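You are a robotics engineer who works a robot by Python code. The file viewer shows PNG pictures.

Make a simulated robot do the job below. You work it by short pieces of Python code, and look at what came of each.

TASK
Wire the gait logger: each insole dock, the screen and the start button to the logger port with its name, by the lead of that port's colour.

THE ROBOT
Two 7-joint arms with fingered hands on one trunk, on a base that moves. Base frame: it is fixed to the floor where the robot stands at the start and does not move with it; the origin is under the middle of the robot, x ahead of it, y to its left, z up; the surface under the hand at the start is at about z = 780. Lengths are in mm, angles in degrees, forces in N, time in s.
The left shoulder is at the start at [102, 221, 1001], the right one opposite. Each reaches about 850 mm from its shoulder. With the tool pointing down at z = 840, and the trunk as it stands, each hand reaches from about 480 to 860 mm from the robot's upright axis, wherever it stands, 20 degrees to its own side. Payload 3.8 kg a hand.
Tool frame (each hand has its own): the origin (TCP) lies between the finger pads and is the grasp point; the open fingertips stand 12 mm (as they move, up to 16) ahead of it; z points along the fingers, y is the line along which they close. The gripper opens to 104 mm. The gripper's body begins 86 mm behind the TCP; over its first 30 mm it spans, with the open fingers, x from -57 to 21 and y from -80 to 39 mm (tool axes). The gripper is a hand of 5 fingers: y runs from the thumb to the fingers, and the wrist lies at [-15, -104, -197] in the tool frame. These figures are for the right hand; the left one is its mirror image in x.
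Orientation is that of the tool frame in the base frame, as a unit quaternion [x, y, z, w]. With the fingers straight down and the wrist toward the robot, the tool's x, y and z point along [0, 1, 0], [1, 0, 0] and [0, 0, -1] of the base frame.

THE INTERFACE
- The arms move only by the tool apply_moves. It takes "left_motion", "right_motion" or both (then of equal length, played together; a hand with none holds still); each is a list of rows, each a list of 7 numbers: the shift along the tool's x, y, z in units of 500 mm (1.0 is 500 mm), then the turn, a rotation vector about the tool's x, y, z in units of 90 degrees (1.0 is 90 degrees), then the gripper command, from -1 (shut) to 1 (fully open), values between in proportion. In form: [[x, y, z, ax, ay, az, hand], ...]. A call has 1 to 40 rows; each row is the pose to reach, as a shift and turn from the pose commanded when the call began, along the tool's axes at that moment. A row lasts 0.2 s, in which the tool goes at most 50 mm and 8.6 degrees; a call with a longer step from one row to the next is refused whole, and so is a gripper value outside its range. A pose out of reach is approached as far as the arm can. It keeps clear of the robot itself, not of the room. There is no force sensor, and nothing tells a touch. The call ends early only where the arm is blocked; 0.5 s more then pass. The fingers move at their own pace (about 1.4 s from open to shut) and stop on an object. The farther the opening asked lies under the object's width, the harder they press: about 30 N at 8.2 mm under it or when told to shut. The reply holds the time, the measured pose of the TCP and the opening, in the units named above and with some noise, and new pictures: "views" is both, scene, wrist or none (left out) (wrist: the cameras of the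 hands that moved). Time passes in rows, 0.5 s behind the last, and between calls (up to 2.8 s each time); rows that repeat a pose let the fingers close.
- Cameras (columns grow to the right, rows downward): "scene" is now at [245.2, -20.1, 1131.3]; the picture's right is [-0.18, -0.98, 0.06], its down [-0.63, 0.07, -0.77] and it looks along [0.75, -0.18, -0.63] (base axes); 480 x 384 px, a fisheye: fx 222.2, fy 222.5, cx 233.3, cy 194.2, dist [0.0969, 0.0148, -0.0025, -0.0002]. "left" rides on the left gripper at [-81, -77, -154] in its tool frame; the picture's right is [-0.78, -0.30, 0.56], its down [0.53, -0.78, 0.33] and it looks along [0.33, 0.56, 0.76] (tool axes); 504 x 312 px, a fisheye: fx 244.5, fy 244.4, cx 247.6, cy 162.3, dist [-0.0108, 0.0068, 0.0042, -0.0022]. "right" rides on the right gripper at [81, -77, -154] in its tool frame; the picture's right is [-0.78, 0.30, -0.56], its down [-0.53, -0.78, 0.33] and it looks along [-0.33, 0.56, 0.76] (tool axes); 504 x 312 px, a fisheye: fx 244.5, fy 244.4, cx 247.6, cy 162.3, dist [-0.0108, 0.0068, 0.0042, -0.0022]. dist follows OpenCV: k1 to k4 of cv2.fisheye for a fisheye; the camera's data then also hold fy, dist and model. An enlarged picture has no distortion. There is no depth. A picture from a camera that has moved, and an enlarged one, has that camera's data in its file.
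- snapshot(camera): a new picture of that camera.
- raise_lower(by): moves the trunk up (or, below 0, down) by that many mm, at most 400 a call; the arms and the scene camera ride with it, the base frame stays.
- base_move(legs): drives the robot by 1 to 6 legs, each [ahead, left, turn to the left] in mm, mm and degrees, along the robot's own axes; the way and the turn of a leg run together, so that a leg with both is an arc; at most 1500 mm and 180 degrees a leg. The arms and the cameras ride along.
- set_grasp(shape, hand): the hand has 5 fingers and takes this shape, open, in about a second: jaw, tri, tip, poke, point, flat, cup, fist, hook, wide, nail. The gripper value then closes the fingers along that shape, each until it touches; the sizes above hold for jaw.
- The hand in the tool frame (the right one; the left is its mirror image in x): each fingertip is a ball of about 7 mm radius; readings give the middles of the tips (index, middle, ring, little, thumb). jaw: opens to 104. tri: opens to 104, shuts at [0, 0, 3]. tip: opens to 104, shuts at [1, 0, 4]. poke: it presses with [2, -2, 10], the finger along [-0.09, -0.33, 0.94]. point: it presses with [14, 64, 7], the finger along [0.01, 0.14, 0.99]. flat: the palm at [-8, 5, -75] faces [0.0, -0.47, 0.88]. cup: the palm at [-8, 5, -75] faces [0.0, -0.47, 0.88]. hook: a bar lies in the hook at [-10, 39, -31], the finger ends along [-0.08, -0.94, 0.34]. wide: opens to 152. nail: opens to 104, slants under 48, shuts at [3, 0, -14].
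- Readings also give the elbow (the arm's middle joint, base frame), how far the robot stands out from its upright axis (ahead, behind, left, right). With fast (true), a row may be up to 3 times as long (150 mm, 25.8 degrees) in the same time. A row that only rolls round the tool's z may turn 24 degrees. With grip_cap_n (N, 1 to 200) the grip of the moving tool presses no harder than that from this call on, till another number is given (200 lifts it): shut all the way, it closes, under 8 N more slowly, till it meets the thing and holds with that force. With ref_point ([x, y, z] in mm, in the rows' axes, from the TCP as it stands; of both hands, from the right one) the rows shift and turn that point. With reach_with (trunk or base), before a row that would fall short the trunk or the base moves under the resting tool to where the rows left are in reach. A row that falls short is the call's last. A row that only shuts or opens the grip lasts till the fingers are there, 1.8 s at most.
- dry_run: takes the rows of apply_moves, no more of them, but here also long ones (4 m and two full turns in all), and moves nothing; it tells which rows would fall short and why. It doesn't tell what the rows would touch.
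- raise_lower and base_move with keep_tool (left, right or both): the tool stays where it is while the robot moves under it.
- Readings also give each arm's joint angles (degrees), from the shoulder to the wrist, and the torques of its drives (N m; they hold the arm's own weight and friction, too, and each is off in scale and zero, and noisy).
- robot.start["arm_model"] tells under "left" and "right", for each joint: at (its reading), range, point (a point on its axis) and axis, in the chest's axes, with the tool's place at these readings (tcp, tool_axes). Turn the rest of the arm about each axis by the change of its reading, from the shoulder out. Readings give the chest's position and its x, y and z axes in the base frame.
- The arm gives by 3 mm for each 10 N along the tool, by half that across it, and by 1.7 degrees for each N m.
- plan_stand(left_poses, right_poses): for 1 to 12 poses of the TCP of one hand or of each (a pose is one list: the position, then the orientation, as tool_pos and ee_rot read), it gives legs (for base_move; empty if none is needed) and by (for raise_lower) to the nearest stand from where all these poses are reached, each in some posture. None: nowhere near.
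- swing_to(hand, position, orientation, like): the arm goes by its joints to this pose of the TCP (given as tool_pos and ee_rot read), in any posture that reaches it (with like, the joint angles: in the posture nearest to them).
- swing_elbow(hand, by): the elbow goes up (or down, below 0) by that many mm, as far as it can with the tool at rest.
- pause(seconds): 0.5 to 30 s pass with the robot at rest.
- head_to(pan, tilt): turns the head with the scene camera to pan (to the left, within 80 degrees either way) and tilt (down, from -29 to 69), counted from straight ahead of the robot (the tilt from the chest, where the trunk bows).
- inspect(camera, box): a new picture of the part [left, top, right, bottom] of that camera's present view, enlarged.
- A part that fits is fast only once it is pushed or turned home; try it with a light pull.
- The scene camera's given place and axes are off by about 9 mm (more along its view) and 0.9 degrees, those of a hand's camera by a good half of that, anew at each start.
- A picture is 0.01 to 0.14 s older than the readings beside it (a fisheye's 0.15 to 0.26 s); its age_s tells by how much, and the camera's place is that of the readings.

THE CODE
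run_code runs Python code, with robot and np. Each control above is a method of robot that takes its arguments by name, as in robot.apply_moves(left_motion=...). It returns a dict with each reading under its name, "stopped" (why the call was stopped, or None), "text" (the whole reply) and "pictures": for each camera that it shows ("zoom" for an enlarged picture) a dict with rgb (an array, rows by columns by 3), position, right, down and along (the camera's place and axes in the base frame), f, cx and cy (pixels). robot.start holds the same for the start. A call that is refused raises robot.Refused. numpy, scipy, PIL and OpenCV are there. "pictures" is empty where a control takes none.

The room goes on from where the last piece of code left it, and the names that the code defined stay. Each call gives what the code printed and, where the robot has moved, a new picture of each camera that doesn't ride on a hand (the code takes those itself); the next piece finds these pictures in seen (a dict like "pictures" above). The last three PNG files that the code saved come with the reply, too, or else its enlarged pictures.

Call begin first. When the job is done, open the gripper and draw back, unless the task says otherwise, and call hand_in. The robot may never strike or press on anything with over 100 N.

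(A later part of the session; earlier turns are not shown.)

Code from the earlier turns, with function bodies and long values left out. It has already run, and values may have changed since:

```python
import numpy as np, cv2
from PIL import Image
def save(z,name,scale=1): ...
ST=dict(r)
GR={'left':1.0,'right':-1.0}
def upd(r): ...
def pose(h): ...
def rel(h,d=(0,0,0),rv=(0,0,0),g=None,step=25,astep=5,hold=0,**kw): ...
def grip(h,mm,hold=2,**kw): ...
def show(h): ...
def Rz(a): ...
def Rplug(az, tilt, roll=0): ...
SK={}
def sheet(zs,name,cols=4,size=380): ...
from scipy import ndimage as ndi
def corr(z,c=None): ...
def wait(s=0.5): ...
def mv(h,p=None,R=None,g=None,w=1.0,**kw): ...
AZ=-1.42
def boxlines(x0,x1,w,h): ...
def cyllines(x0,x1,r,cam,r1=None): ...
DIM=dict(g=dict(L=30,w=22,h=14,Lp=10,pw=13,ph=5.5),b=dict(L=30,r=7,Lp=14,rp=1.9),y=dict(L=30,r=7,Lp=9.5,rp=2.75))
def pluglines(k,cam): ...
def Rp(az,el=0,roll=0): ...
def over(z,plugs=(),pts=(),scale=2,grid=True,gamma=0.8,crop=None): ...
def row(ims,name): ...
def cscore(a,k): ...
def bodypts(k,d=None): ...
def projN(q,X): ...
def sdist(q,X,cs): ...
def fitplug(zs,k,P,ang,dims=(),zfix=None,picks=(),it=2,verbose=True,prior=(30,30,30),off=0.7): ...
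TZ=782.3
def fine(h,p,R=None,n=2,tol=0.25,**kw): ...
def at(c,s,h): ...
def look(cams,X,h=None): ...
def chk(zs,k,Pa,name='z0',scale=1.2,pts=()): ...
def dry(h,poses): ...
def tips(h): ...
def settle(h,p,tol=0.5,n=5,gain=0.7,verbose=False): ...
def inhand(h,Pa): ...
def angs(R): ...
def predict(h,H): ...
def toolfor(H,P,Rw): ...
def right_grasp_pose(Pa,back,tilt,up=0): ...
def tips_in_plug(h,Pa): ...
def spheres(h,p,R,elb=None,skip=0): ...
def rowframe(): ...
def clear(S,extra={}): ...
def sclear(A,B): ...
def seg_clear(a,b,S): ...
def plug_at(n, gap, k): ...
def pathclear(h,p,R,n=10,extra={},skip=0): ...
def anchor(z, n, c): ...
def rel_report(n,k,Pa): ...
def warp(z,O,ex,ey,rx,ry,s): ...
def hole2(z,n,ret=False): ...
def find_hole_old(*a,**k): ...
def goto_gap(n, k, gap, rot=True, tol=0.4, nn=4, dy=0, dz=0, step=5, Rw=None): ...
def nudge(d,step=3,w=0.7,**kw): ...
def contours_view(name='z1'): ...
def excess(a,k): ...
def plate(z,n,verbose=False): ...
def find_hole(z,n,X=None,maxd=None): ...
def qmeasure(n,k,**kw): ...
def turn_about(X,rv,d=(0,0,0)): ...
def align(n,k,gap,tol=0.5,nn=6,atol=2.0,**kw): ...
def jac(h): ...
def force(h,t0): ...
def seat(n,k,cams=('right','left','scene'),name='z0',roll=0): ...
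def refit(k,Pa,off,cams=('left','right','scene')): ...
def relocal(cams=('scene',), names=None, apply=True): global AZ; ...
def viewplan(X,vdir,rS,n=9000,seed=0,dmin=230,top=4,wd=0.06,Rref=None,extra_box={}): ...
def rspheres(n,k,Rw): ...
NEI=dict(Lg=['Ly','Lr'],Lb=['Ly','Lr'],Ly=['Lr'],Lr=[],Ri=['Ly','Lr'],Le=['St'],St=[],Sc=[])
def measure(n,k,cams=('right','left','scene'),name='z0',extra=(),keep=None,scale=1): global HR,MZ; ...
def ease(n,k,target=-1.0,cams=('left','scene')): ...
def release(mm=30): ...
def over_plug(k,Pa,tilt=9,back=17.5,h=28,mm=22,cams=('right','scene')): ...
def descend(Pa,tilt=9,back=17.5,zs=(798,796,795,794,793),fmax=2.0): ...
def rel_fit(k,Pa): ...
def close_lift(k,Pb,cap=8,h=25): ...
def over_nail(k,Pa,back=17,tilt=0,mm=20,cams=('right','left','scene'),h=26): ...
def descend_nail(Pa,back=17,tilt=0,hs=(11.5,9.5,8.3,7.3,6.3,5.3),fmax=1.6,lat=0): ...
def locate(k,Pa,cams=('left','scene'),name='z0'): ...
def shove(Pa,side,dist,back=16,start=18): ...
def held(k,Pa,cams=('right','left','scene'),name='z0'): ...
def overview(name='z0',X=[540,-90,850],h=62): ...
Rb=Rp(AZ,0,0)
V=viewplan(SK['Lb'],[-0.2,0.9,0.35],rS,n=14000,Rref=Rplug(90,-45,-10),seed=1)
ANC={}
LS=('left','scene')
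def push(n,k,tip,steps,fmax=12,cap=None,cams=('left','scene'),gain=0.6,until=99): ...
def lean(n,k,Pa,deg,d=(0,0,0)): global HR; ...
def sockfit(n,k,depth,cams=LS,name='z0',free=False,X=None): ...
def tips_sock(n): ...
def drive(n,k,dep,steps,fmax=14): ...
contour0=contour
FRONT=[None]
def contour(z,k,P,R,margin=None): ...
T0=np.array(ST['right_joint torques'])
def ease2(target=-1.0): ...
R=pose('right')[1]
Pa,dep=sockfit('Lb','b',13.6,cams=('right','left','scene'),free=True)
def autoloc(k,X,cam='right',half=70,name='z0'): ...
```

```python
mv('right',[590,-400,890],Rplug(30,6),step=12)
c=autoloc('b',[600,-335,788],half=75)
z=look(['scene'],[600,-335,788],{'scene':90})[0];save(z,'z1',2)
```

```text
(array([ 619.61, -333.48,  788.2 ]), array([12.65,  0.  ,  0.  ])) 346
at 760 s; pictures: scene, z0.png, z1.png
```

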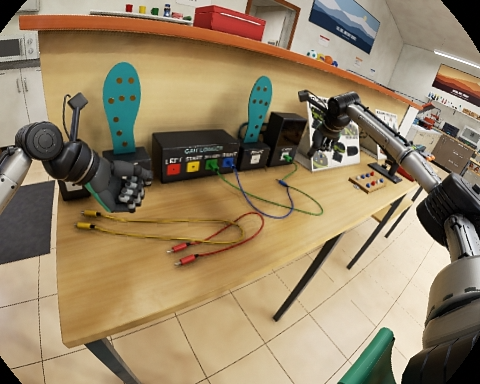

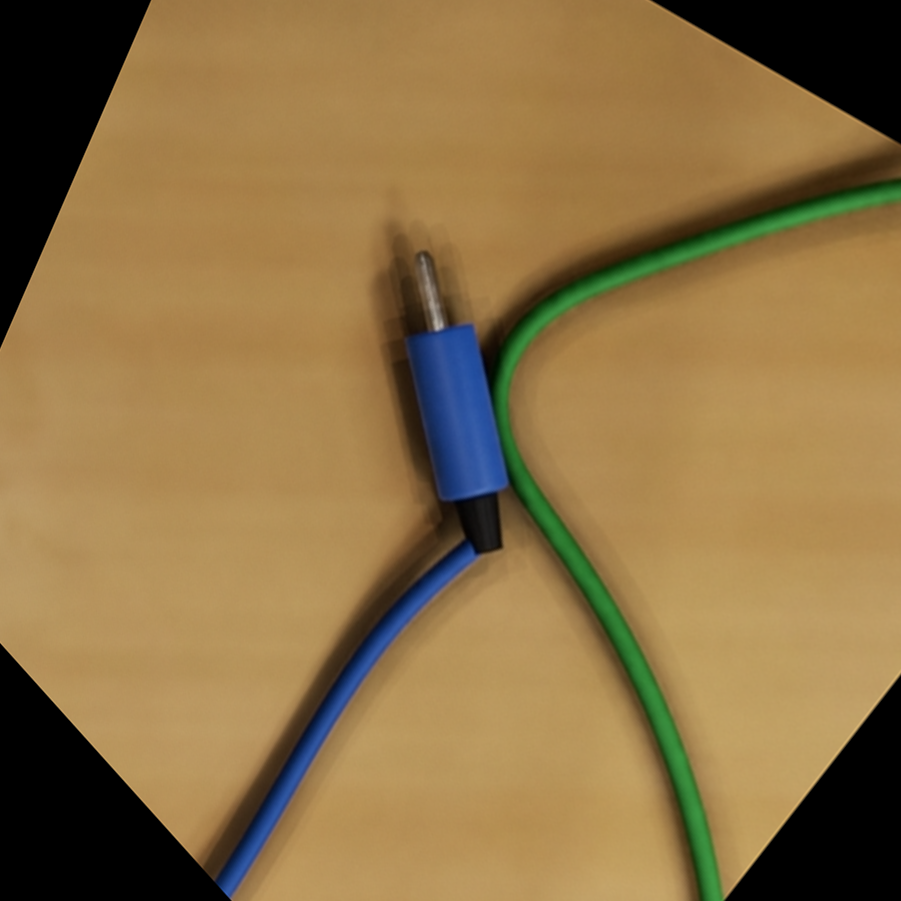

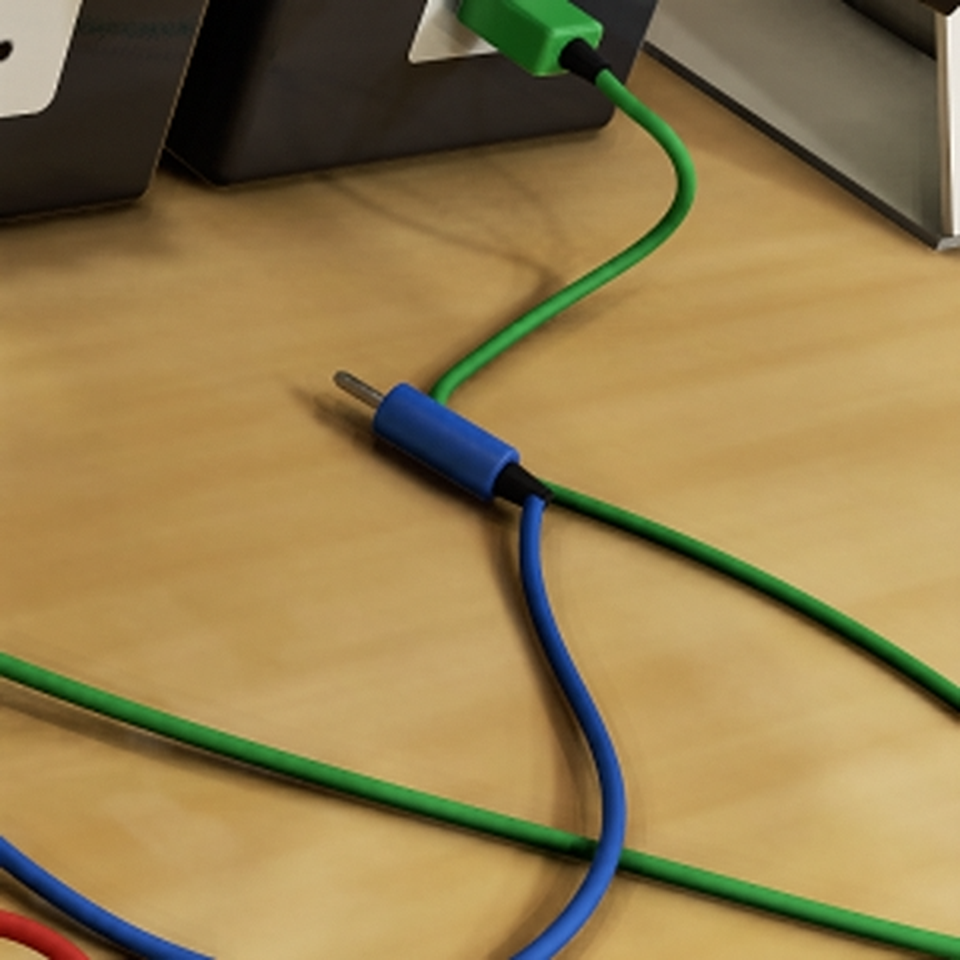

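```python
upd(robot.set_grasp(shape='poke',hand='right'));GR['right']=1.0;rel('right',[0,0,0],hold=3);wait(0.5)
B1p=locate('b',c[0],cams=('right','scene'),name=None)
def shove(Pa,side,dist,back=16,start=18,h=9.5,tilt=0):
    Rw=Rp(Pa[1][0]);c=Pa[0]-back*Rw[:,0];nr=Rw[:,1]*side;R=Rplug(Pa[1][0],tilt);tl=np.array([3.1,-0.1,3.0])
    X=lambda s,h:np.r_[(c+nr*s)[:2],TZ+h]-R@tl
    print(clear(spheres('right',X(dist-13,h),R)[2:]))
    mv('right',X(-start,30),R,step=10,w=0.6);mv('right',X(-start,h),R,step=5,w=0.6)
    mv('right',X(dist-13,h),R,step=3,w=0.6);mv('right',X(dist-17,50),R,step=8,w=1.5)
shove(B1p,1,50,back=18,start=17,h=12,tilt=8)
mv('right',[585,-370,880],Rplug(30,6),step=10)
c=autoloc('b',[600,-310,788],half=70)
```

```text
b P [ 620.25 -332.24  788.15] ang [12.36  0.04 -0.01] {} off [-1.01  0.3   1.51 -0.98] [(170, 0.02), (136, 0.06)]
(np.float64(60.7), 'table', 0)
(array([ 613.54, -294.27,  788.2 ]), array([19.2,  0. ,  0. ])) 323
at 778 s; pictures: scene, z0.png
```

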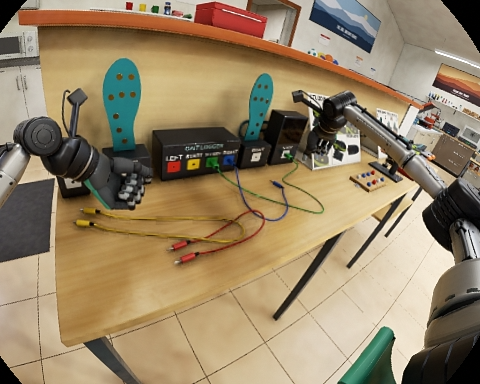

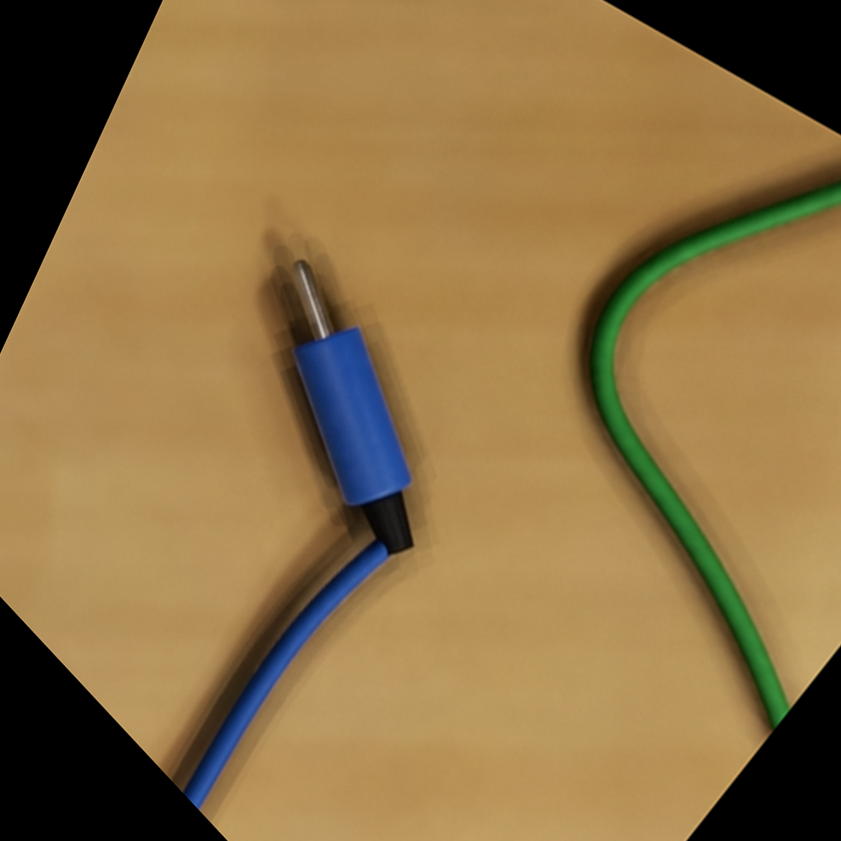

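```python
upd(robot.set_grasp(shape='nail',hand='right'));grip('right',22,grip_cap_n=5)
def pick(k,Pa,tilt=6,back=17,cams=('right','scene')):
    Pa=over_nail(k,Pa,mm=22,tilt=tilt,back=back,cams=cams)
    descend_nail(Pa,tilt=tilt,back=back,hs=(11,8.8,7.6,6.6,5.6,4.6))
    Pb=rel_fit(k,Pa);t=tips_in_plug('right',Pb)[[0,4]]
    return Pb,t
def shut_lift(k,Pb,cams=('right','left','scene')):
    grip('right',0,hold=3,grip_cap_n=5);print(ST['right_opening'],ST['right_fingertips'])
    rel('right',[0,0,24],step=8);wait(2)
    return held(k,(Pb[0]+[0,0,22],Pb[1]),cams=cams)
Pb,t=pick('b',c[0])
if t[:,2].max()<2.2 and -22<t[:,0].mean()<-13: Pa,HR=shut_lift('b',Pb)
```

```text
b P [ 613.42 -293.31  788.11] ang [18.99  0.01  0.15] {} off [ 0.   -0.    0.92 -0.67] [(103, 0.1), (101, 0.06)]
11 [ 1.82  0.05 -1.24] F [-0.19  0.16  0.16] tips z [ 9.15 10.15]
8.8 [0.82 0.65 1.16] F [-0.27  0.08 -0.09] tips z [ 9.28 10.42]
7.6 [ 0.12 -0.85 -0.14] F [-0.05  0.23 -0.11] tips z [6.78 7.92]
6.6 [0.02 1.05 0.36] F [-0.12 -0.08 -0.05] tips z [6.28 7.42]
5.6 [0.02 0.25 0.36] F [ 0.16 -0.29 -1.97] tips z [5.28 6.42]
b P [ 613.78 -293.38  788.05] ang [19.67  0.08  0.21] {} off [ 0. -0.] [(140, 0.11)]
[-16.37 -19.45  -0.47 -31.52   4.2   31.49 -17.39  19.26   0.67]
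7.6 [[4.4, 9.8, -13.9], [-9.2, -3.8, -54.3], [-25.3, -7.2, -61.0], [-34.7, -8.2, -66.4], [3.7, -13.2, -14.5]]
b P [ 611.41 -291.75  810.66] ang [22.23  0.76  5.99] {} off [-0.01 -0.    0.61  0.9   1.53  0.47] [(103, 0.05), (74, 0.05), (51, 0.14)]
798.8 in hand [ 18.05  -2.96 -12.6 ] [-2.85  5.34  0.27] open 7.6 [-14.33 -12.06   0.02 -13.94  10.95   0.55]
at 799 s; pictures: scene, z0.png
```

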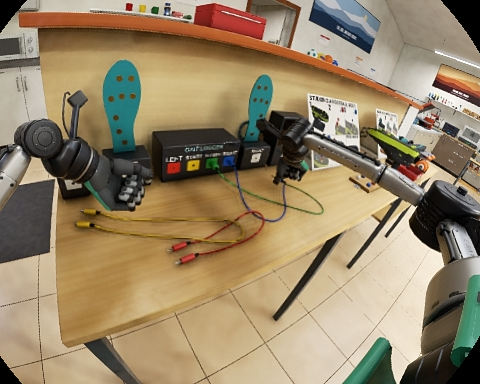

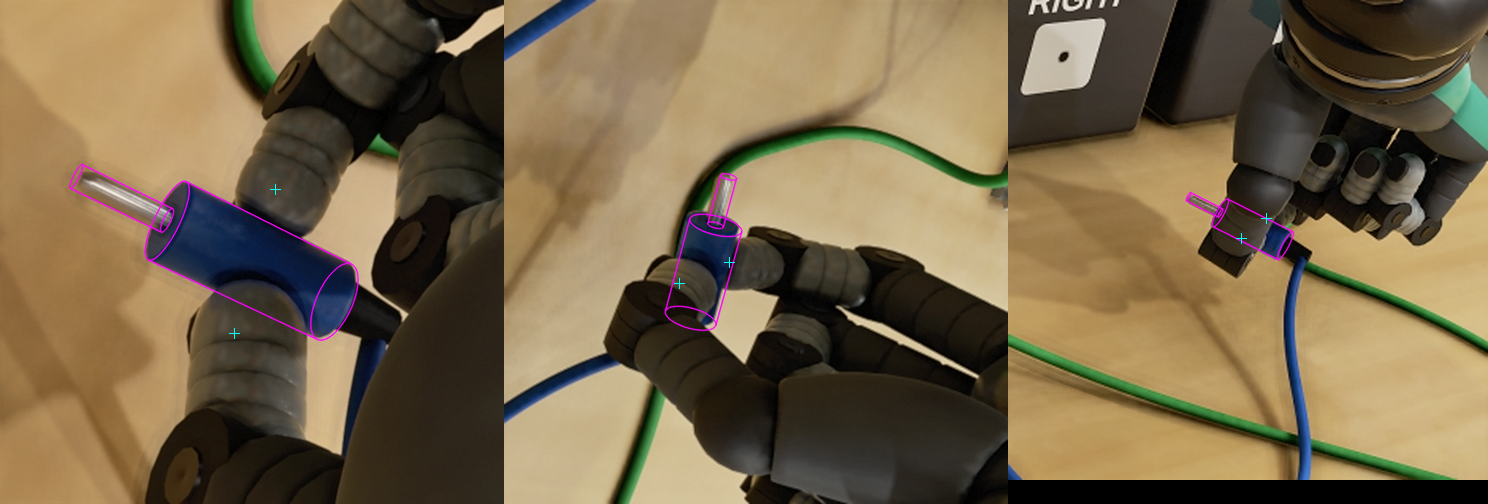

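```python
def approach(n,k,Rw,vdir=[-0.24,0.9,0.33],Rref=None,seed=1,via=None):
    global V,ANC
    V=viewplan(SK[n],vdir,rspheres(n,k,Rw),n=14000,Rref=pose('left')[1] if Rref is None else Rref,seed=seed)
    r=dry('right',[toolfor(HR,plug_at(n,60,k)+[0,0,10],Rw),toolfor(HR,plug_at(n,-DIM[k]['Lp'],k),Rw)])
mv('right',*toolfor(HR,plug_at('Ri',70,'b')+[0,0,10],Rb),step=6,astep=2.5)
approach('Ri','b',Rb)
```

```text
-10 (np.float64(9.7), 'insR', 2) [(np.float64(26.310108832888915), array([104.42,  41.14, -79.48,  38.77,  44.82, -88.69,  92.88]), array([ 338.42, -137.52,  995.45]))]
50 (np.float64(41.2), 'insR', 2) [(np.float64(20.96073099897579), array([107.12,  58.88, -88.09,  67.64,  51.88, -94.04, 103.36]), array([ 275.88, -202.11, 1003.74]))]
tcp [ 505.2  -101.63  894.37] cam [612.27  43.2  955.73] dir [-0.27  0.9   0.35] 369 q [ 96. -10. -77.  61. 108. -49. 136.] ((np.float64(55.8), 'table', 1), 83)
tcp [ 529.77 -110.31  882.28] cam [610.02  44.   959.44] dir [-0.27  0.89  0.36] 372 q [102. -13. -83.  58. 102. -47. 155.] ((np.float64(53.8), 'table', 1), 87)
tcp [ 519.74 -117.79  904.64] cam [620.43  42.92 920.12] dir [-0.25  0.93  0.27] 355 q [ 90. -12. -73.  56. 115. -43. 133.] ((np.float64(55.8), 'table', 1), 66)
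tcp [518.6 -68.5 879.6] cam [619.43  58.74 978.85] dir [-0.23  0.89  0.39] 390 q [100.  -7. -79.  63. 102. -56. 138.] ((np.float64(53.8), 'table', 1), 115)
every row is in reach
right fingertips at the last pose, as now bent (base frame): [[696.0, -301.0, 825.0], [681.0, -286.0, 866.0], [664.0, -282.0, 871.0], [652.0, -281.0, 876.0], [697.0, -278.0, 825.0]]
at 802 s; pictures: scene
```

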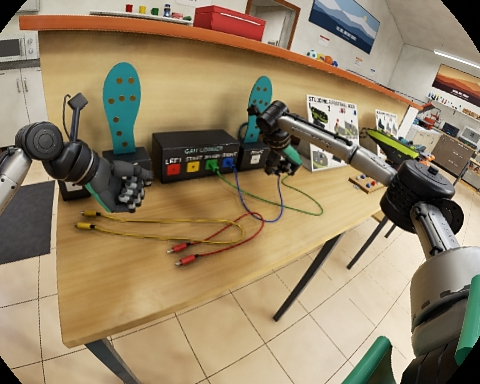

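```python
Rb=Rp(AZ,0,-6);rspheres('Ri','b',Rb)
mv('left',V[3][0],V[3][1],step=12,astep=4,w=0);show('left')
mv('right',*toolfor(HR,plug_at('Ri',50,'b'),Rb),step=6,astep=2.5)
ANC={};NEI['Ri']=[];Pa,tip=measure('Ri','b',name='z1')
mv('right',*toolfor(HR,plug_at('Ri',20,'b'),Rb),step=5,astep=2);show('right')
Pa,tip=measure('Ri','b');print(clear(spheres('right',*pose('right'))[4:]))
```

```text
-10 (np.float64(26.4), 'insR', 2) [(np.float64(24.921225585726262), array([103.  ,  41.64, -79.79,  42.85,  39.11, -90.08,  96.1 ]), array([ 336.57, -139.6 ,  989.51]))]
50 (np.float64(50.9), 'insR', 2) [(np.float64(19.242664689656706), array([106.09,  58.36, -88.6 ,  70.04,  46.19, -95.76, 105.77]), array([ 277.88, -200.51, 1000.21]))]
left [515.2 -69.5 880.9] x [-0.97  0.21 -0.09] y [ 0.11  0.08 -0.99] z [-0.2  -0.97 -0.1 ] open 0.0 q [89.0, -10.7, -63.2, 63.5, 83.5, -66.3, 138.8] elb [371.2, 393.8, 925.4]
   right no hole
   left anchor [ 0.12  0.34 -0.7 ]
   scene anchor [ 0.09 -0.03  0.19]
b P [ 647.52 -286.27  824.66] ang [-1.47  0.31 -7.42] {} off [-0.5   0.52  0.05  0.02  0.    0.19] [(98, 0.07), (52, 0.05), (79, 0.07)]
   in hand [ 19.41  -2.22 -12.52] [-3.03  5.   -1.27] open 7.5
Ri: tip (ahead,left,up) [-49.33  -0.39  -0.43] yaw,pitch,roll [-0.05  0.31 -7.42]
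right [ 656.9 -288.3  811.9] x [ 0.99 -0.07  0.09] y [-0.08 -0.99  0.08] z [ 0.09 -0.09 -0.99] open 7.5 q [110.6, 51.8, -95.4, 59.1, 51.3, -91.5, 103.8] elb [306.2, -176.6, 1009.6]
   right no hole
   left anchor [ 0.12  0.36 -0.75]
  plate scene {'l': (18.24, 80), 't': (15.96, 23), 'b': (16.19, 49)}
   scene anchor [-0.07 -0.17  0.16]
b P [ 675.53 -286.72  824.94] ang [-1.27  0.27 -6.03] {} off [-0.27 -0.94  0.02  0.04 -0.09  0.11] [(103, 0.06), (85, 0.07), (91, 0.09)]
   in hand [ 19.62  -1.97 -11.43] [-3.18  4.93 -1.12] open 7.5
Ri: tip (ahead,left,up) [-21.33  -0.1   -0.15] yaw,pitch,roll [ 0.15  0.27 -6.03]
(np.float64(30.7), 'insR', 2)
at 810 s; pictures: scene, z1.png, z0.png
```

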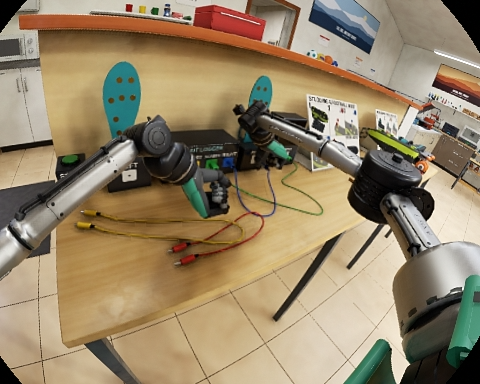

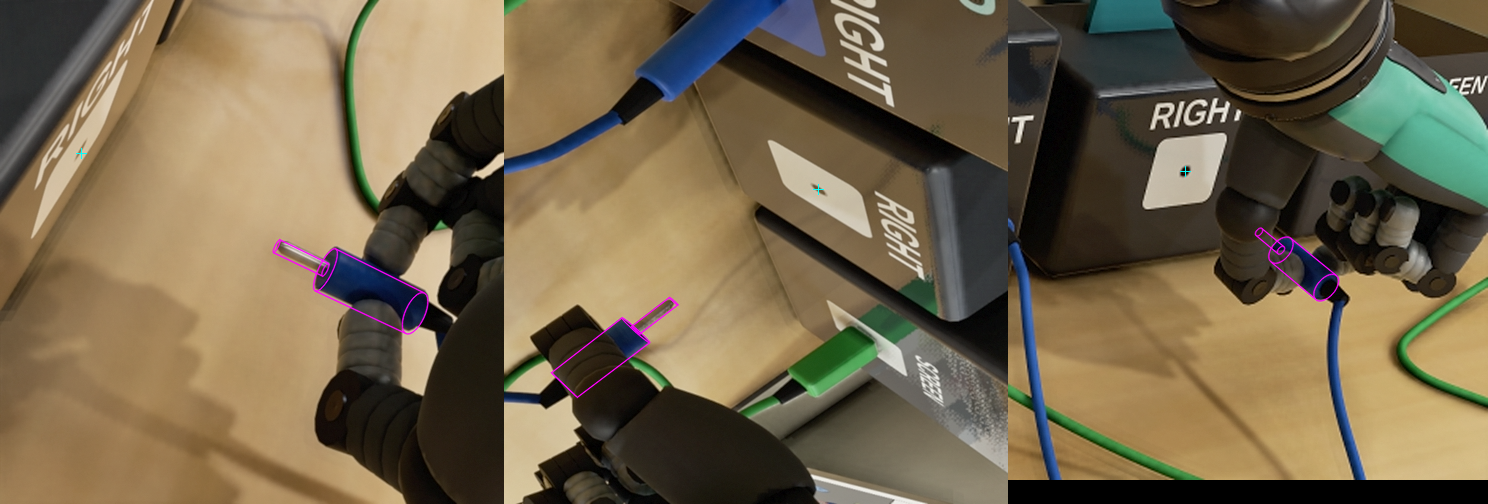

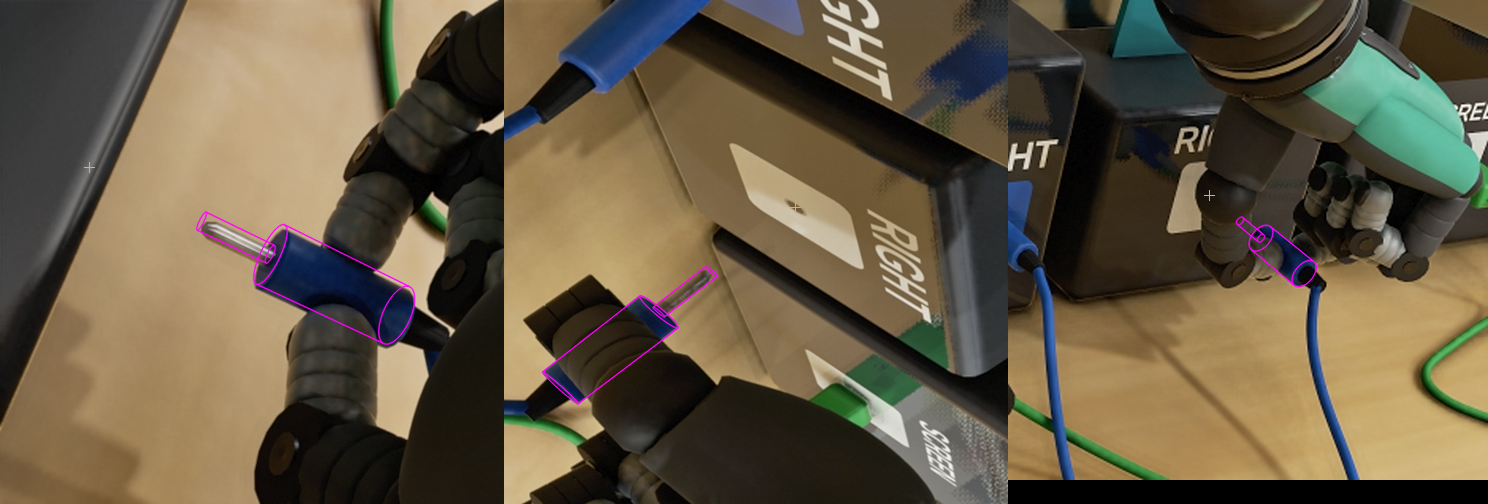

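```python
def enter(n,k,tip,until=8,steps=(2.5,2,2,2,2.5,2.5,2.5),fmax=3.8):
    global T0
    nudge([-tip[0]-9,-tip[1],-tip[2]],step=3)
    Pa,tip=align(n,k,9,tol=0.9,nn=2,cams=LS,scale=1.4)
    nudge([-tip[0]-3,-tip[1]*.7,-tip[2]*.7],step=1.5)
    Pa,tip=align(n,k,2.5,tol=0.55,nn=6,cams=LS,scale=1.4)
    T0=np.array(ST['right_joint torques'])
    if np.hypot(*tip[1:])>0.9: return Pa,tip,None
    return push(n,k,tip,steps,fmax=fmax,until=until)
Pa,tip,F=enter('Ri','b',tip)
```

```text
nudge [12.33  0.1   0.15] read [14.53 -0.84 -1.1 ] tq [19.67, 0.48, 7.15, -0.8, -1.09, -0.04, 0.04]
Ri: tip (ahead,left,up) [-8.03  0.64  0.07] yaw,pitch,roll [ 3.15  1.74 -5.33] | ['scene:-']  [ 0.01 -0.    0.08  0.12] [(86, 0.07), (90, 0.1)] open 7.5
Ri: tip (ahead,left,up) [-8.42  1.16  1.73] yaw,pitch,roll [ 4.24  3.04 -5.33] | ['scene:-']  [-0.03 -0.02  0.15 -0.39] [(63, 0.09), (89, 0.1)] open 7.5
Ri: tip (ahead,left,up) [-8.2  -2.92 -2.29] yaw,pitch,roll [-5.56 -3.83 -7.18] | []  [-0.09 -0.07  0.11 -0.33] [(52, 0.06), (91, 0.07)] open 7.5
nudge [5.2  2.04 1.6 ] read [6.66 1.87 2.  ] tq [21.35, 0.15, 4.43, -0.51, -1.07, -0.04, 0.06]
Ri: tip (ahead,left,up) [-1.73 -1.64 -1.28] yaw,pitch,roll [-6.3  -4.28 -6.24] | []  [-0.1  -0.07  0.11 -0.39] [(51, 0.07), (93, 0.09)] open 7.5
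Ri: tip (ahead,left,up) [-5.69  2.67  0.75] yaw,pitch,roll [ 0.88 -0.   -6.63] | []  [-0.01 -0.01  0.04 -0.03] [(85, 0.06), (95, 0.09)] open 7.5
Ri: tip (ahead,left,up) [-2.25 -0.26  0.71] yaw,pitch,roll [ 1.61  0.92 -5.85] | []  [-0.02 -0.02  0.04 -0.06] [(84, 0.09), (97, 0.09)] open 7.5
Ri: tip (ahead,left,up) [-1.8  -0.31  0.11] yaw,pitch,roll [ 2.49  1.35 -5.5 ] | []  [-0.03 -0.04  0.09 -0.1 ] [(82, 0.08), (95, 0.09)] open 7.5
Ri: tip (ahead,left,up) [0.16 0.93 1.59] yaw,pitch,roll [ 5.06  3.   -5.62] | []  [-0.05 -0.05  0.1  -0.18] [(67, 0.07), (89, 0.11)] open 7.5
    F [-0.04 -0.05  0.07] tips [-16.56  -8.72   2.23 -13.27  12.83   2.91]
Ri: tip (ahead,left,up) [1.49 0.66 0.96] yaw,pitch,roll [ 4.74  4.13 -4.9 ] | []  [-0.06 -0.05  0.09 -0.21] [(75, 0.09), (88, 0.09)] open 7.5
    F [ 0.06 -0.32  0.04] tips [-16.63  -9.53   1.   -13.45  12.04   1.32]
Ri: tip (ahead,left,up) [2.79 1.15 0.93] yaw,pitch,roll [ 4.8   4.97 -4.38] | []  [-0.02 -0.01  0.01 -0.08] [(82, 0.03), (98, 0.08)] open 7.2
    F [ 0.86 -0.6  -0.04] tips [-18.46 -11.25   1.1  -16.01  11.45   1.66]
Ri: tip (ahead,left,up) [3.99 1.07 0.89] yaw,pitch,roll [ 4.99  3.29 -4.06] | []  [-0.02 -0.02  0.03 -0.09] [(63, 0.03), (97, 0.08)] open 7.2
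    F [ 2.1  -0.08  0.39] tips [-17.62 -10.71   0.13 -15.06  11.98   0.64]
Ri: tip (ahead,left,up) [4.48 1.51 1.1 ] yaw,pitch,roll [ 5.86  5.3  -3.86] | []  [-0.03 -0.02  0.03 -0.11] [(69, 0.03), (99, 0.1)] open 7.1
    F [2.84 0.1  0.63] tips [-13.78 -10.64   1.48 -11.89  12.89   1.87]
Ri: tip (ahead,left,up) [4.74 2.24 1.55] yaw,pitch,roll [ 5.98  6.34 -3.56] | ['scene:-']  [-0.01  0.   -0.06 -0.17] [(85, 0.06), (96, 0.09)] open 6.2
    F [2.9  0.22 0.32] tips [-13.71 -11.2    1.84 -10.54  11.49   3.95]
at 832 s; pictures: scene, z0.png
```

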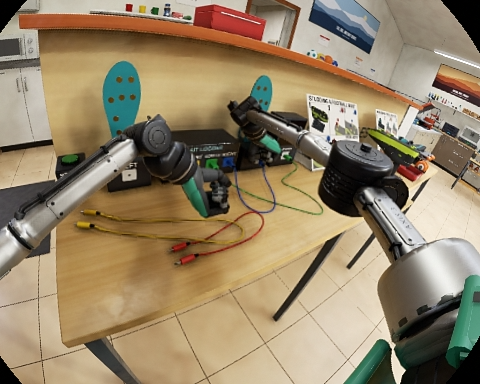

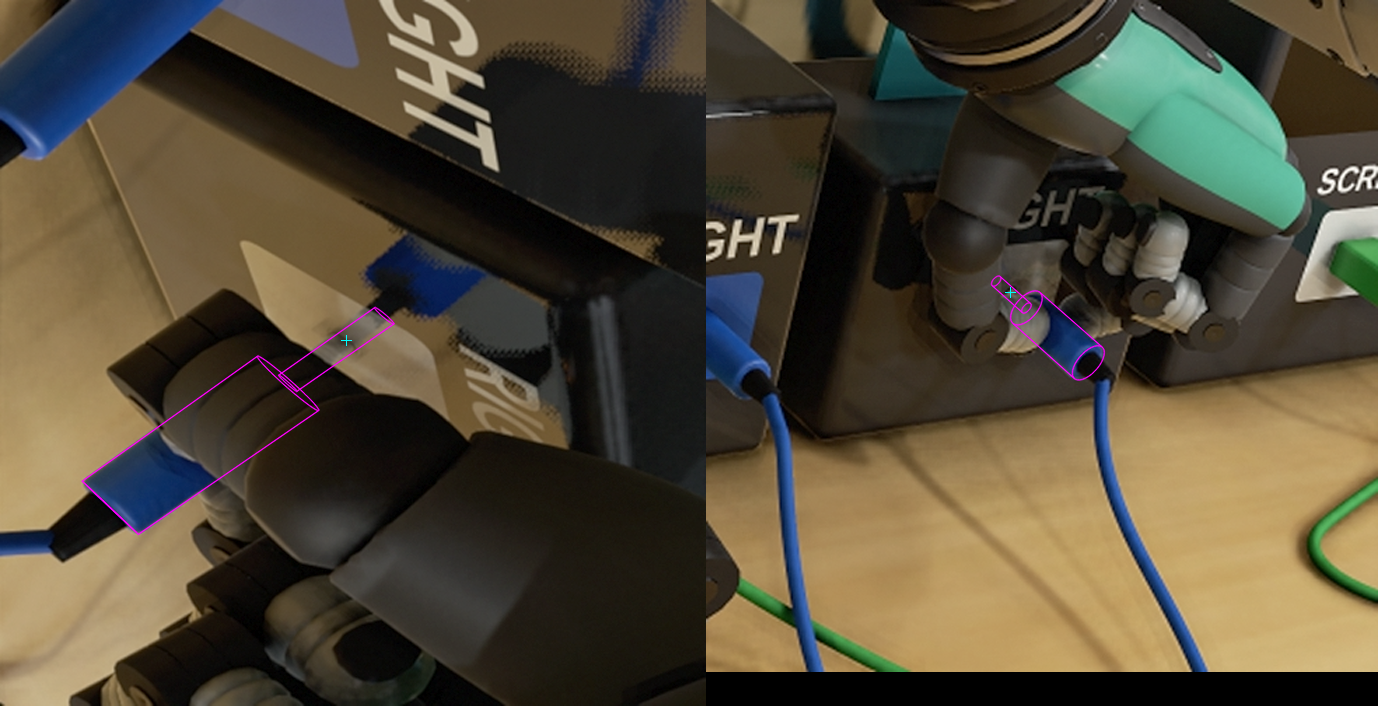

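```python
print(ANC,tips_sock('Ri'))
nudge([0,1.2,1.2],step=1,grip_cap_n=12)
Pa,dep=sockfit('Ri','b',4.7);print(force('right',T0),tips_sock('Ri'))
Pa,dep=drive('Ri','b',dep,[2.5,2.5],fmax=6);print(ANC)
```

```text
{'left': array([-0.06,  0.32, -0.76]), 'scene': array([-0.02, -0.08,  0.08])} [[-21.77 -11.66   1.  ]
 [-21.1   11.31   2.05]]
nudge [0.  1.2 1.2] read [2.36 1.76 1.  ] tq [20.97, -0.15, 5.61, -0.94, -1.3, 0.26, 0.12]
Ri depth 6.62 of 14.0, yaw 1.3 pitch 2.7 [79, 89] [0.15, 0.15]
[ 1.42 -0.75  0.62] [[-19.4   -9.93   1.99]
 [-18.56  12.17   2.37]]
Ri depth 8.18 of 14.0, yaw 2.3 pitch 3.8 [82, 90] [0.15, 1.0]
    F [ 2.77 -0.95  0.15] open 5.5 [-18.01 -10.1    2.39 -17.13  12.     2.77]
Ri depth 8.75 of 14.0, yaw 3.0 pitch 3.9 [86, 89] [0.15, 1.0]
    F [4.21 0.08 0.3 ] open 5.6 [-15.85 -10.45   1.89 -16.05  10.56   2.78]
{'left': array([-0.01, -0.2 ,  0.44]), 'scene': array([-0.04, -0.14,  0.15])}
at 837 s; pictures: scene, z0.png
```

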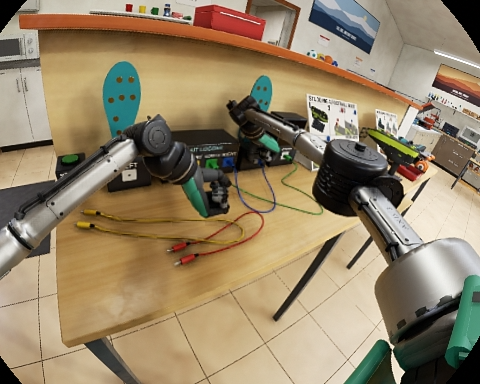

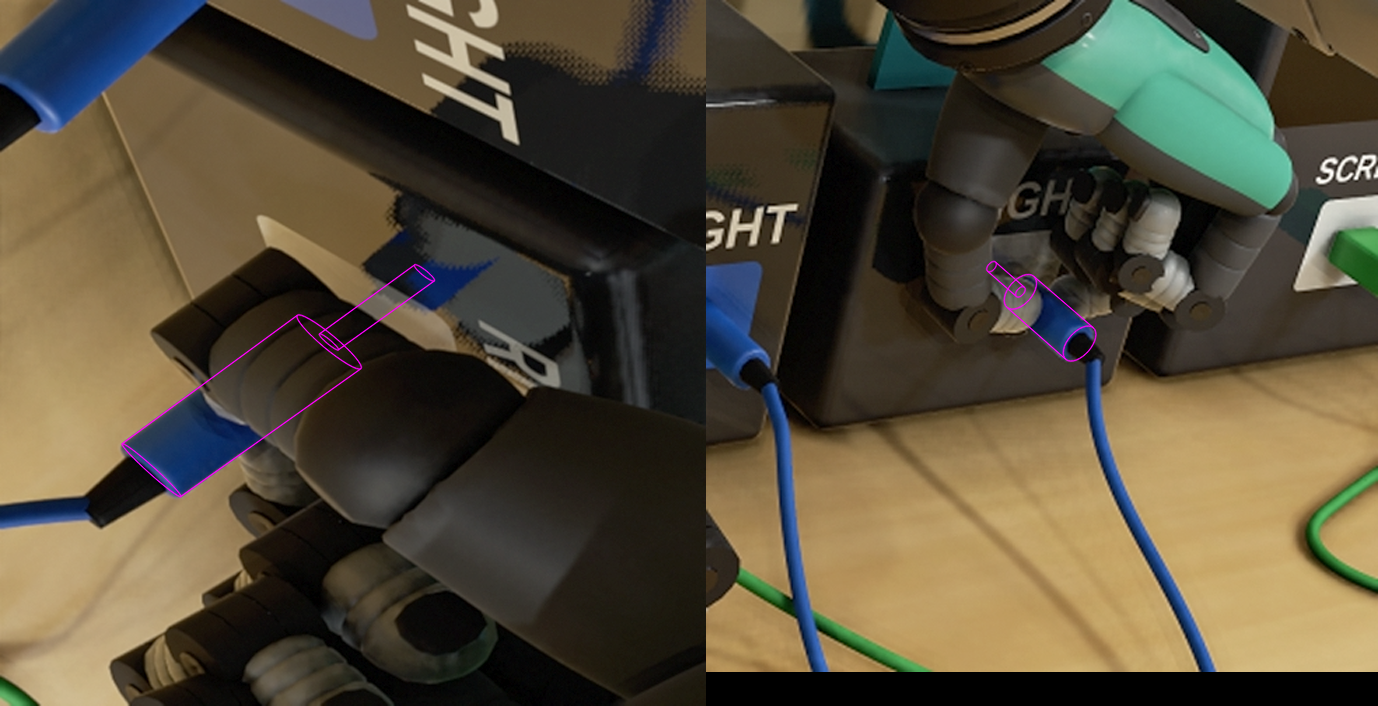

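```python
def regrip(n,k,dep,zoff=0.8):
    global T0
    F=force('right',T0)
    if F[0]>1.5: nudge([-F[0]*0.45,0,0],step=1)
    grip('right',19,hold=2);wait(0.5)
    tgt=np.array([-(DIM[k]['Lp']-dep+28+7),0,zoff])
    for i in range(3):
        e=tgt-tips_sock(n).mean(0)
        if np.abs(e).max()<1: break
        nudge(e*(1 if i==0 else 0.7),step=2.5)
    FRONT[0]=None;Pa,dep=sockfit(n,k,dep,name='z1')
    grip('right',0,hold=4,grip_cap_n=22);wait(0.5);print('open',ST['right_opening'],tips_sock(n).ravel())
    T0=np.array(ST['right_joint torques']);return dep
def home(n,k,dep,fmax=12,nmax=7,d=2.5):
    ims=[]
    for i in range(nmax):
        rel('right',Rz(AZ)@np.array([d,0,0]),step=1);wait(0.7);F=force('right',T0);print('F',F,'open',ST['right_opening'],tips_sock(n).ravel())
        z=look(['left'],SK[n]-Rz(AZ)[:,0]*14,{'left':30})[0];ims.append(z)
        if F[0]>fmax or ST['right_opening']>4.5: break
    sheet(ims[-4:],'z0',4,400)
dep=regrip('Ri','b',dep)
home('Ri','b',dep)
```

```text
nudge [-1.89  0.    0.  ] read [-0.31  0.29  0.  ] tq [20.09, -0.76, 5.37, -0.61, -0.86, 0.35, 0.1]
nudge [-23.24   1.79  -1.01] read [-22.65   1.54  -0.9 ] tq [19.54, -0.17, 6.71, -0.72, -1.05, -0.04, 0.01]
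Ri depth 7.55 of 14.0, yaw -0.6 pitch 2.0 [123, 55] [1.0, 1.0]
open 0.0 [-38.95  -5.79   1.62 -40.13   8.57   0.38]
F [ 2.75 -0.08  0.77] open 0.0 [-38.56  -5.79   1.42 -39.71   8.58   0.18]
F [ 7.09 -0.68  2.33] open 0.0 [-37.59  -6.51   0.92 -38.56   8.2    0.38]
F [10.43  0.44  3.26] open 0.0 [-36.69  -6.31   1.02 -37.6    8.41   0.48]
F [7.25 0.68 1.99] open 0.0 [-33.01  -7.31   1.33 -35.11   7.67   1.68]
F [12.32 -0.14  2.91] open 0.0 [-32.6   -7.8    1.23 -34.7    7.18   1.58]
at 854 s; pictures: scene, z1.png, z0.png
```

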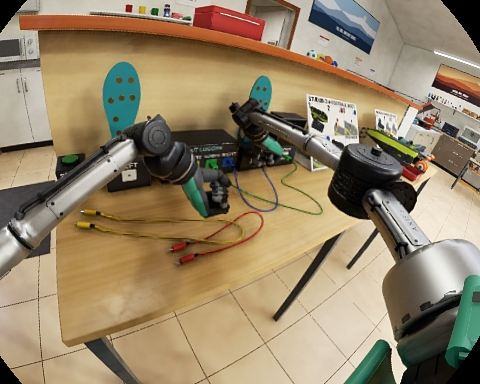

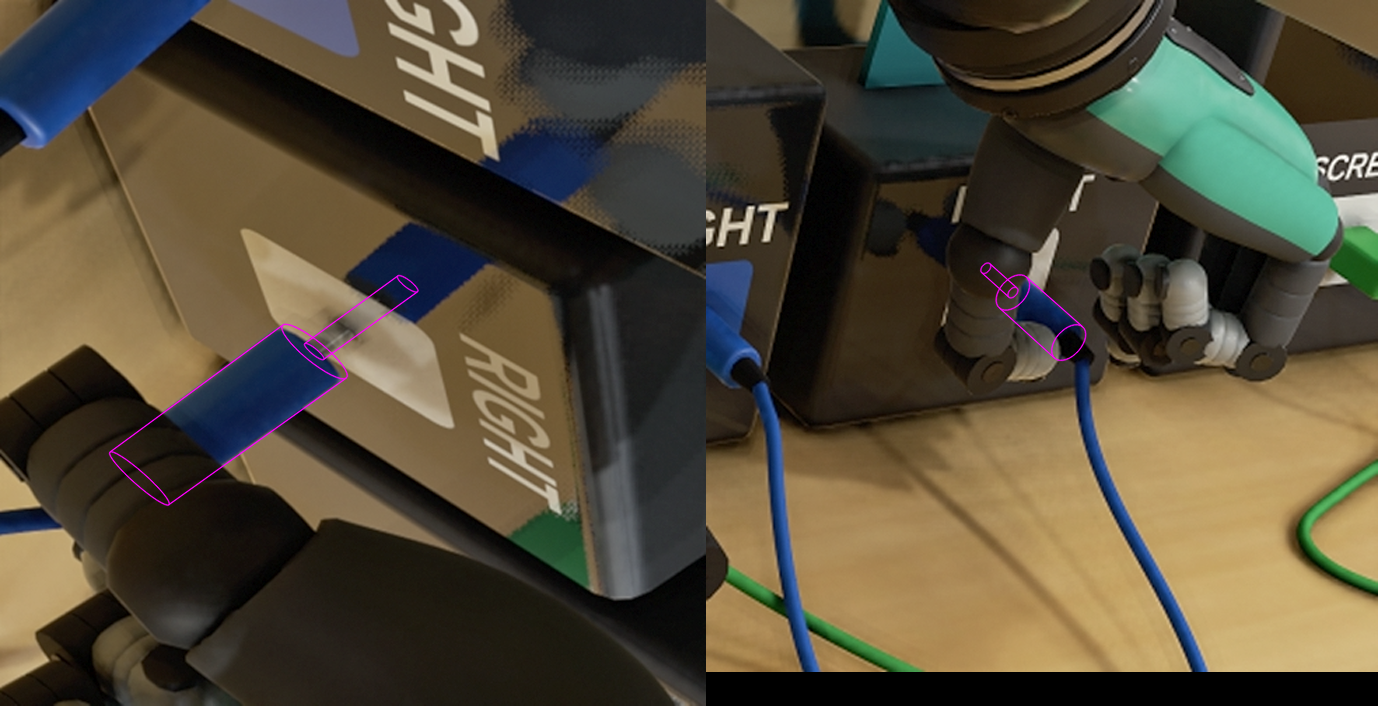

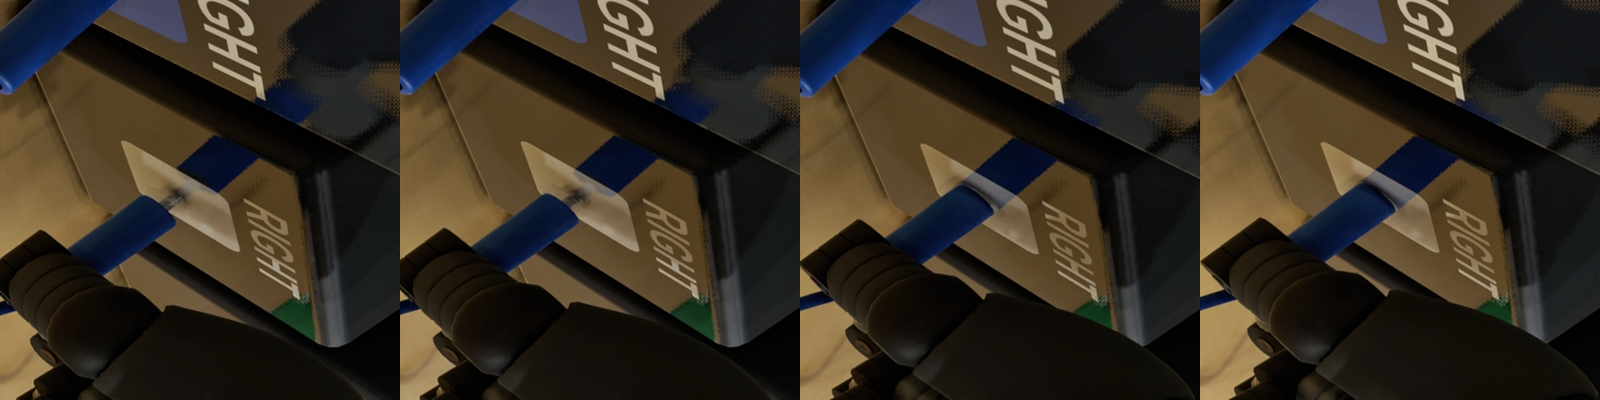

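```python
def finish(n,k):
    ease2()
    grip('right',19,hold=2,grip_cap_n=5);wait(0.5)
    R=pose('right')[1];rel('right',-R[:,2]*22,step=4);rel('right',Rz(AZ)@np.array([-36,0,22]),step=8);wait(1)
    FRONT[0]=None
    return sockfit(n,k,DIM[k]['Lp']-0.4,cams=('right','left','scene'),free=True)
finish('Ri','b');print(ANC)
```

```text
pull [-1.73  1.93 -1.79]
Ri depth 14.12 of 14.0, yaw -0.7 pitch 1.6 [160, 197, 141] [1.0, 0.15, 0.15]
{'left': array([ 0.85, -0.24,  0.99]), 'scene': array([-0.09, -0.21,  0.18])}
at 864 s; pictures: scene, z0.png
```

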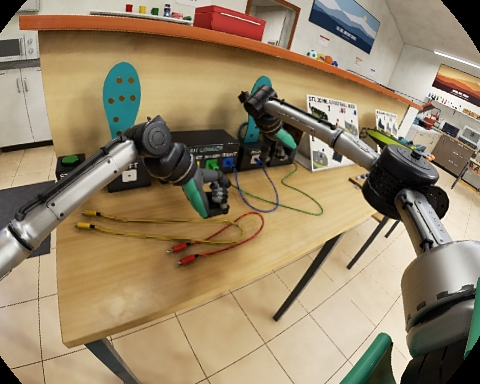

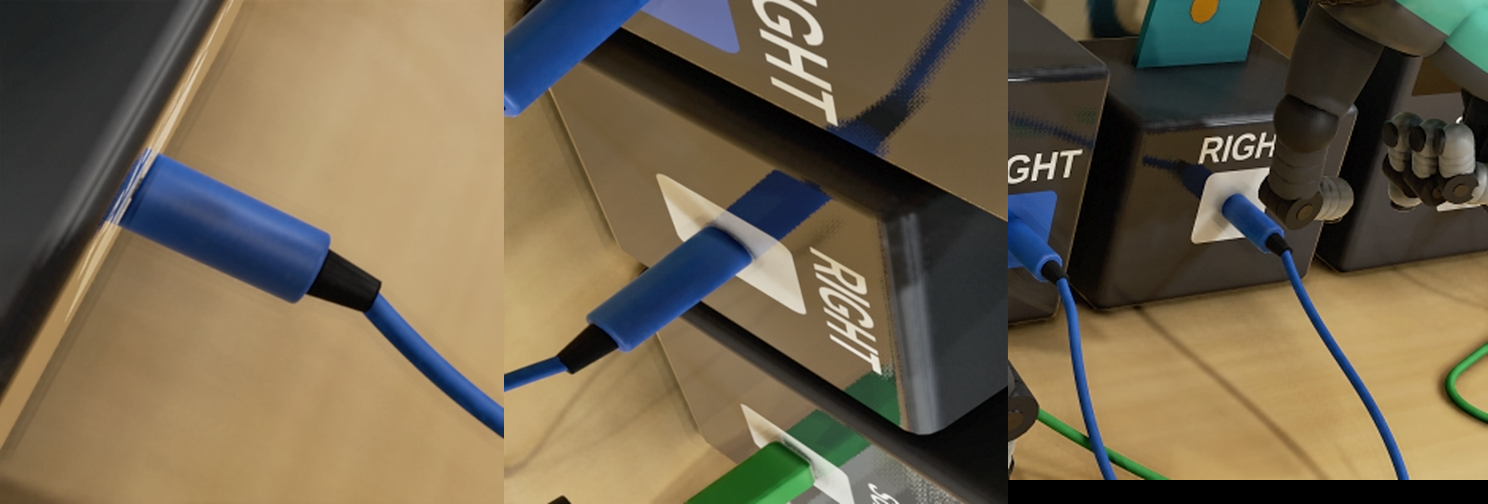

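```python
mv('right',[560,-250,930],Rplug(30,6),step=15,w=0.5)
upd(robot.head_to(pan=-10,tilt=22));wait(0.5)
Ry25=Rp(AZ,0,25)
rS=rspheres('St','y',Ry25)
VV=[]
for Rref in [pose('left')[1],Rplug(80,-45,-10),Rplug(70,-30,-50)]:
    V=viewplan(SK['St'],[-0.3,0.92,0.25],rS,n=9000,Rref=Rref,seed=2,top=3);VV+=V;print([np.round(v[3][2]) for v in V])
show('left')
```

```text
-10 (np.float64(2.2), 'wall', 2) []
50 (np.float64(62.2), 'wall', 2) [(np.float64(10.859379863633237), array([ 114.64,   -4.7 ,  -99.13,   35.26,   95.96, -104.14,  137.37]), array([ 387.61,   85.01, 1033.52]))]
tcp [596.83 349.29 748.45] cam [645.63 472.67 884.85] dir [-0.32  0.92  0.24] 246 q [ 56.  40. -37.  84.  97. -67.  66.] ((np.float64(-38.3), 'table', 1), 155)
tcp [574.1  365.69 773.76] cam [646.76 493.06 895.02] dir [-0.29  0.92  0.26] 267 q [ 57.  45. -38.  86. 104. -73.  75.] ((np.float64(-21.7), 'table', 1), 155)
tcp [609.35 351.19 754.5 ] cam [657.37 468.52 896.39] dir [-0.27  0.92  0.29] 242 q [ 61.  44. -43.  89.  90. -66.  91.] ((np.float64(-35.4), 'table', 1), 155)
[array([260., 650., 836.]), array([255., 668., 852.]), array([267., 663., 858.])]
tcp [742.76 351.43 755.99] cam [651.62 457.11 885.34] dir [-0.31  0.91  0.26] 230 q [ 56.  20. -21.  64.  87. -42.  13.] ((np.float64(-32.5), 'table', 1), 155)
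tcp [728.46 389.46 750.93] cam [643.55 484.25 892.39] dir [-0.31  0.91  0.26] 259 q [ 60.  22. -18.  59.  88. -55.  -3.] ((np.float64(-24.4), 'table', 1), 155)
tcp [762.73 402.92 758.46] cam [647.99 471.01 894.12] dir [-0.31  0.91  0.28] 246 q [ 62.  23. -20.  59.  83. -46.  -7.] ((np.float64(-13.5), 'table', 0), 155)
[array([292., 564., 804.]), array([303., 576., 822.]), array([309., 577., 829.])]
tcp [742.76 351.43 755.99] cam [651.62 457.11 885.34] dir [-0.31  0.91  0.26] 230 q [ 56.  20. -21.  64.  87. -42.  13.] ((np.float64(-32.5), 'table', 1), 155)
tcp [762.73 402.92 758.46] cam [647.99 471.01 894.12] dir [-0.31  0.91  0.28] 246 q [ 62.  23. -20.  59.  83. -46.  -7.] ((np.float64(-13.5), 'table', 0), 155)
tcp [728.46 389.46 750.93] cam [643.55 484.25 892.39] dir [-0.31  0.91  0.26] 259 q [ 60.  22. -18.  59.  88. -55.  -3.] ((np.float64(-24.4), 'table', 1), 155)
[array([292., 564., 804.]), array([309., 577., 829.]), array([303., 576., 822.])]
left [516.9 -69.4 880.1] x [-0.97  0.21 -0.09] y [ 0.11  0.08 -0.99] z [-0.2  -0.97 -0.1 ] open 0.0 q [88.9, -10.7, -63.2, 63.5, 83.5, -66.3, 138.8] elb [369.1, 394.2, 925.1]
at 868 s; pictures: scene
```

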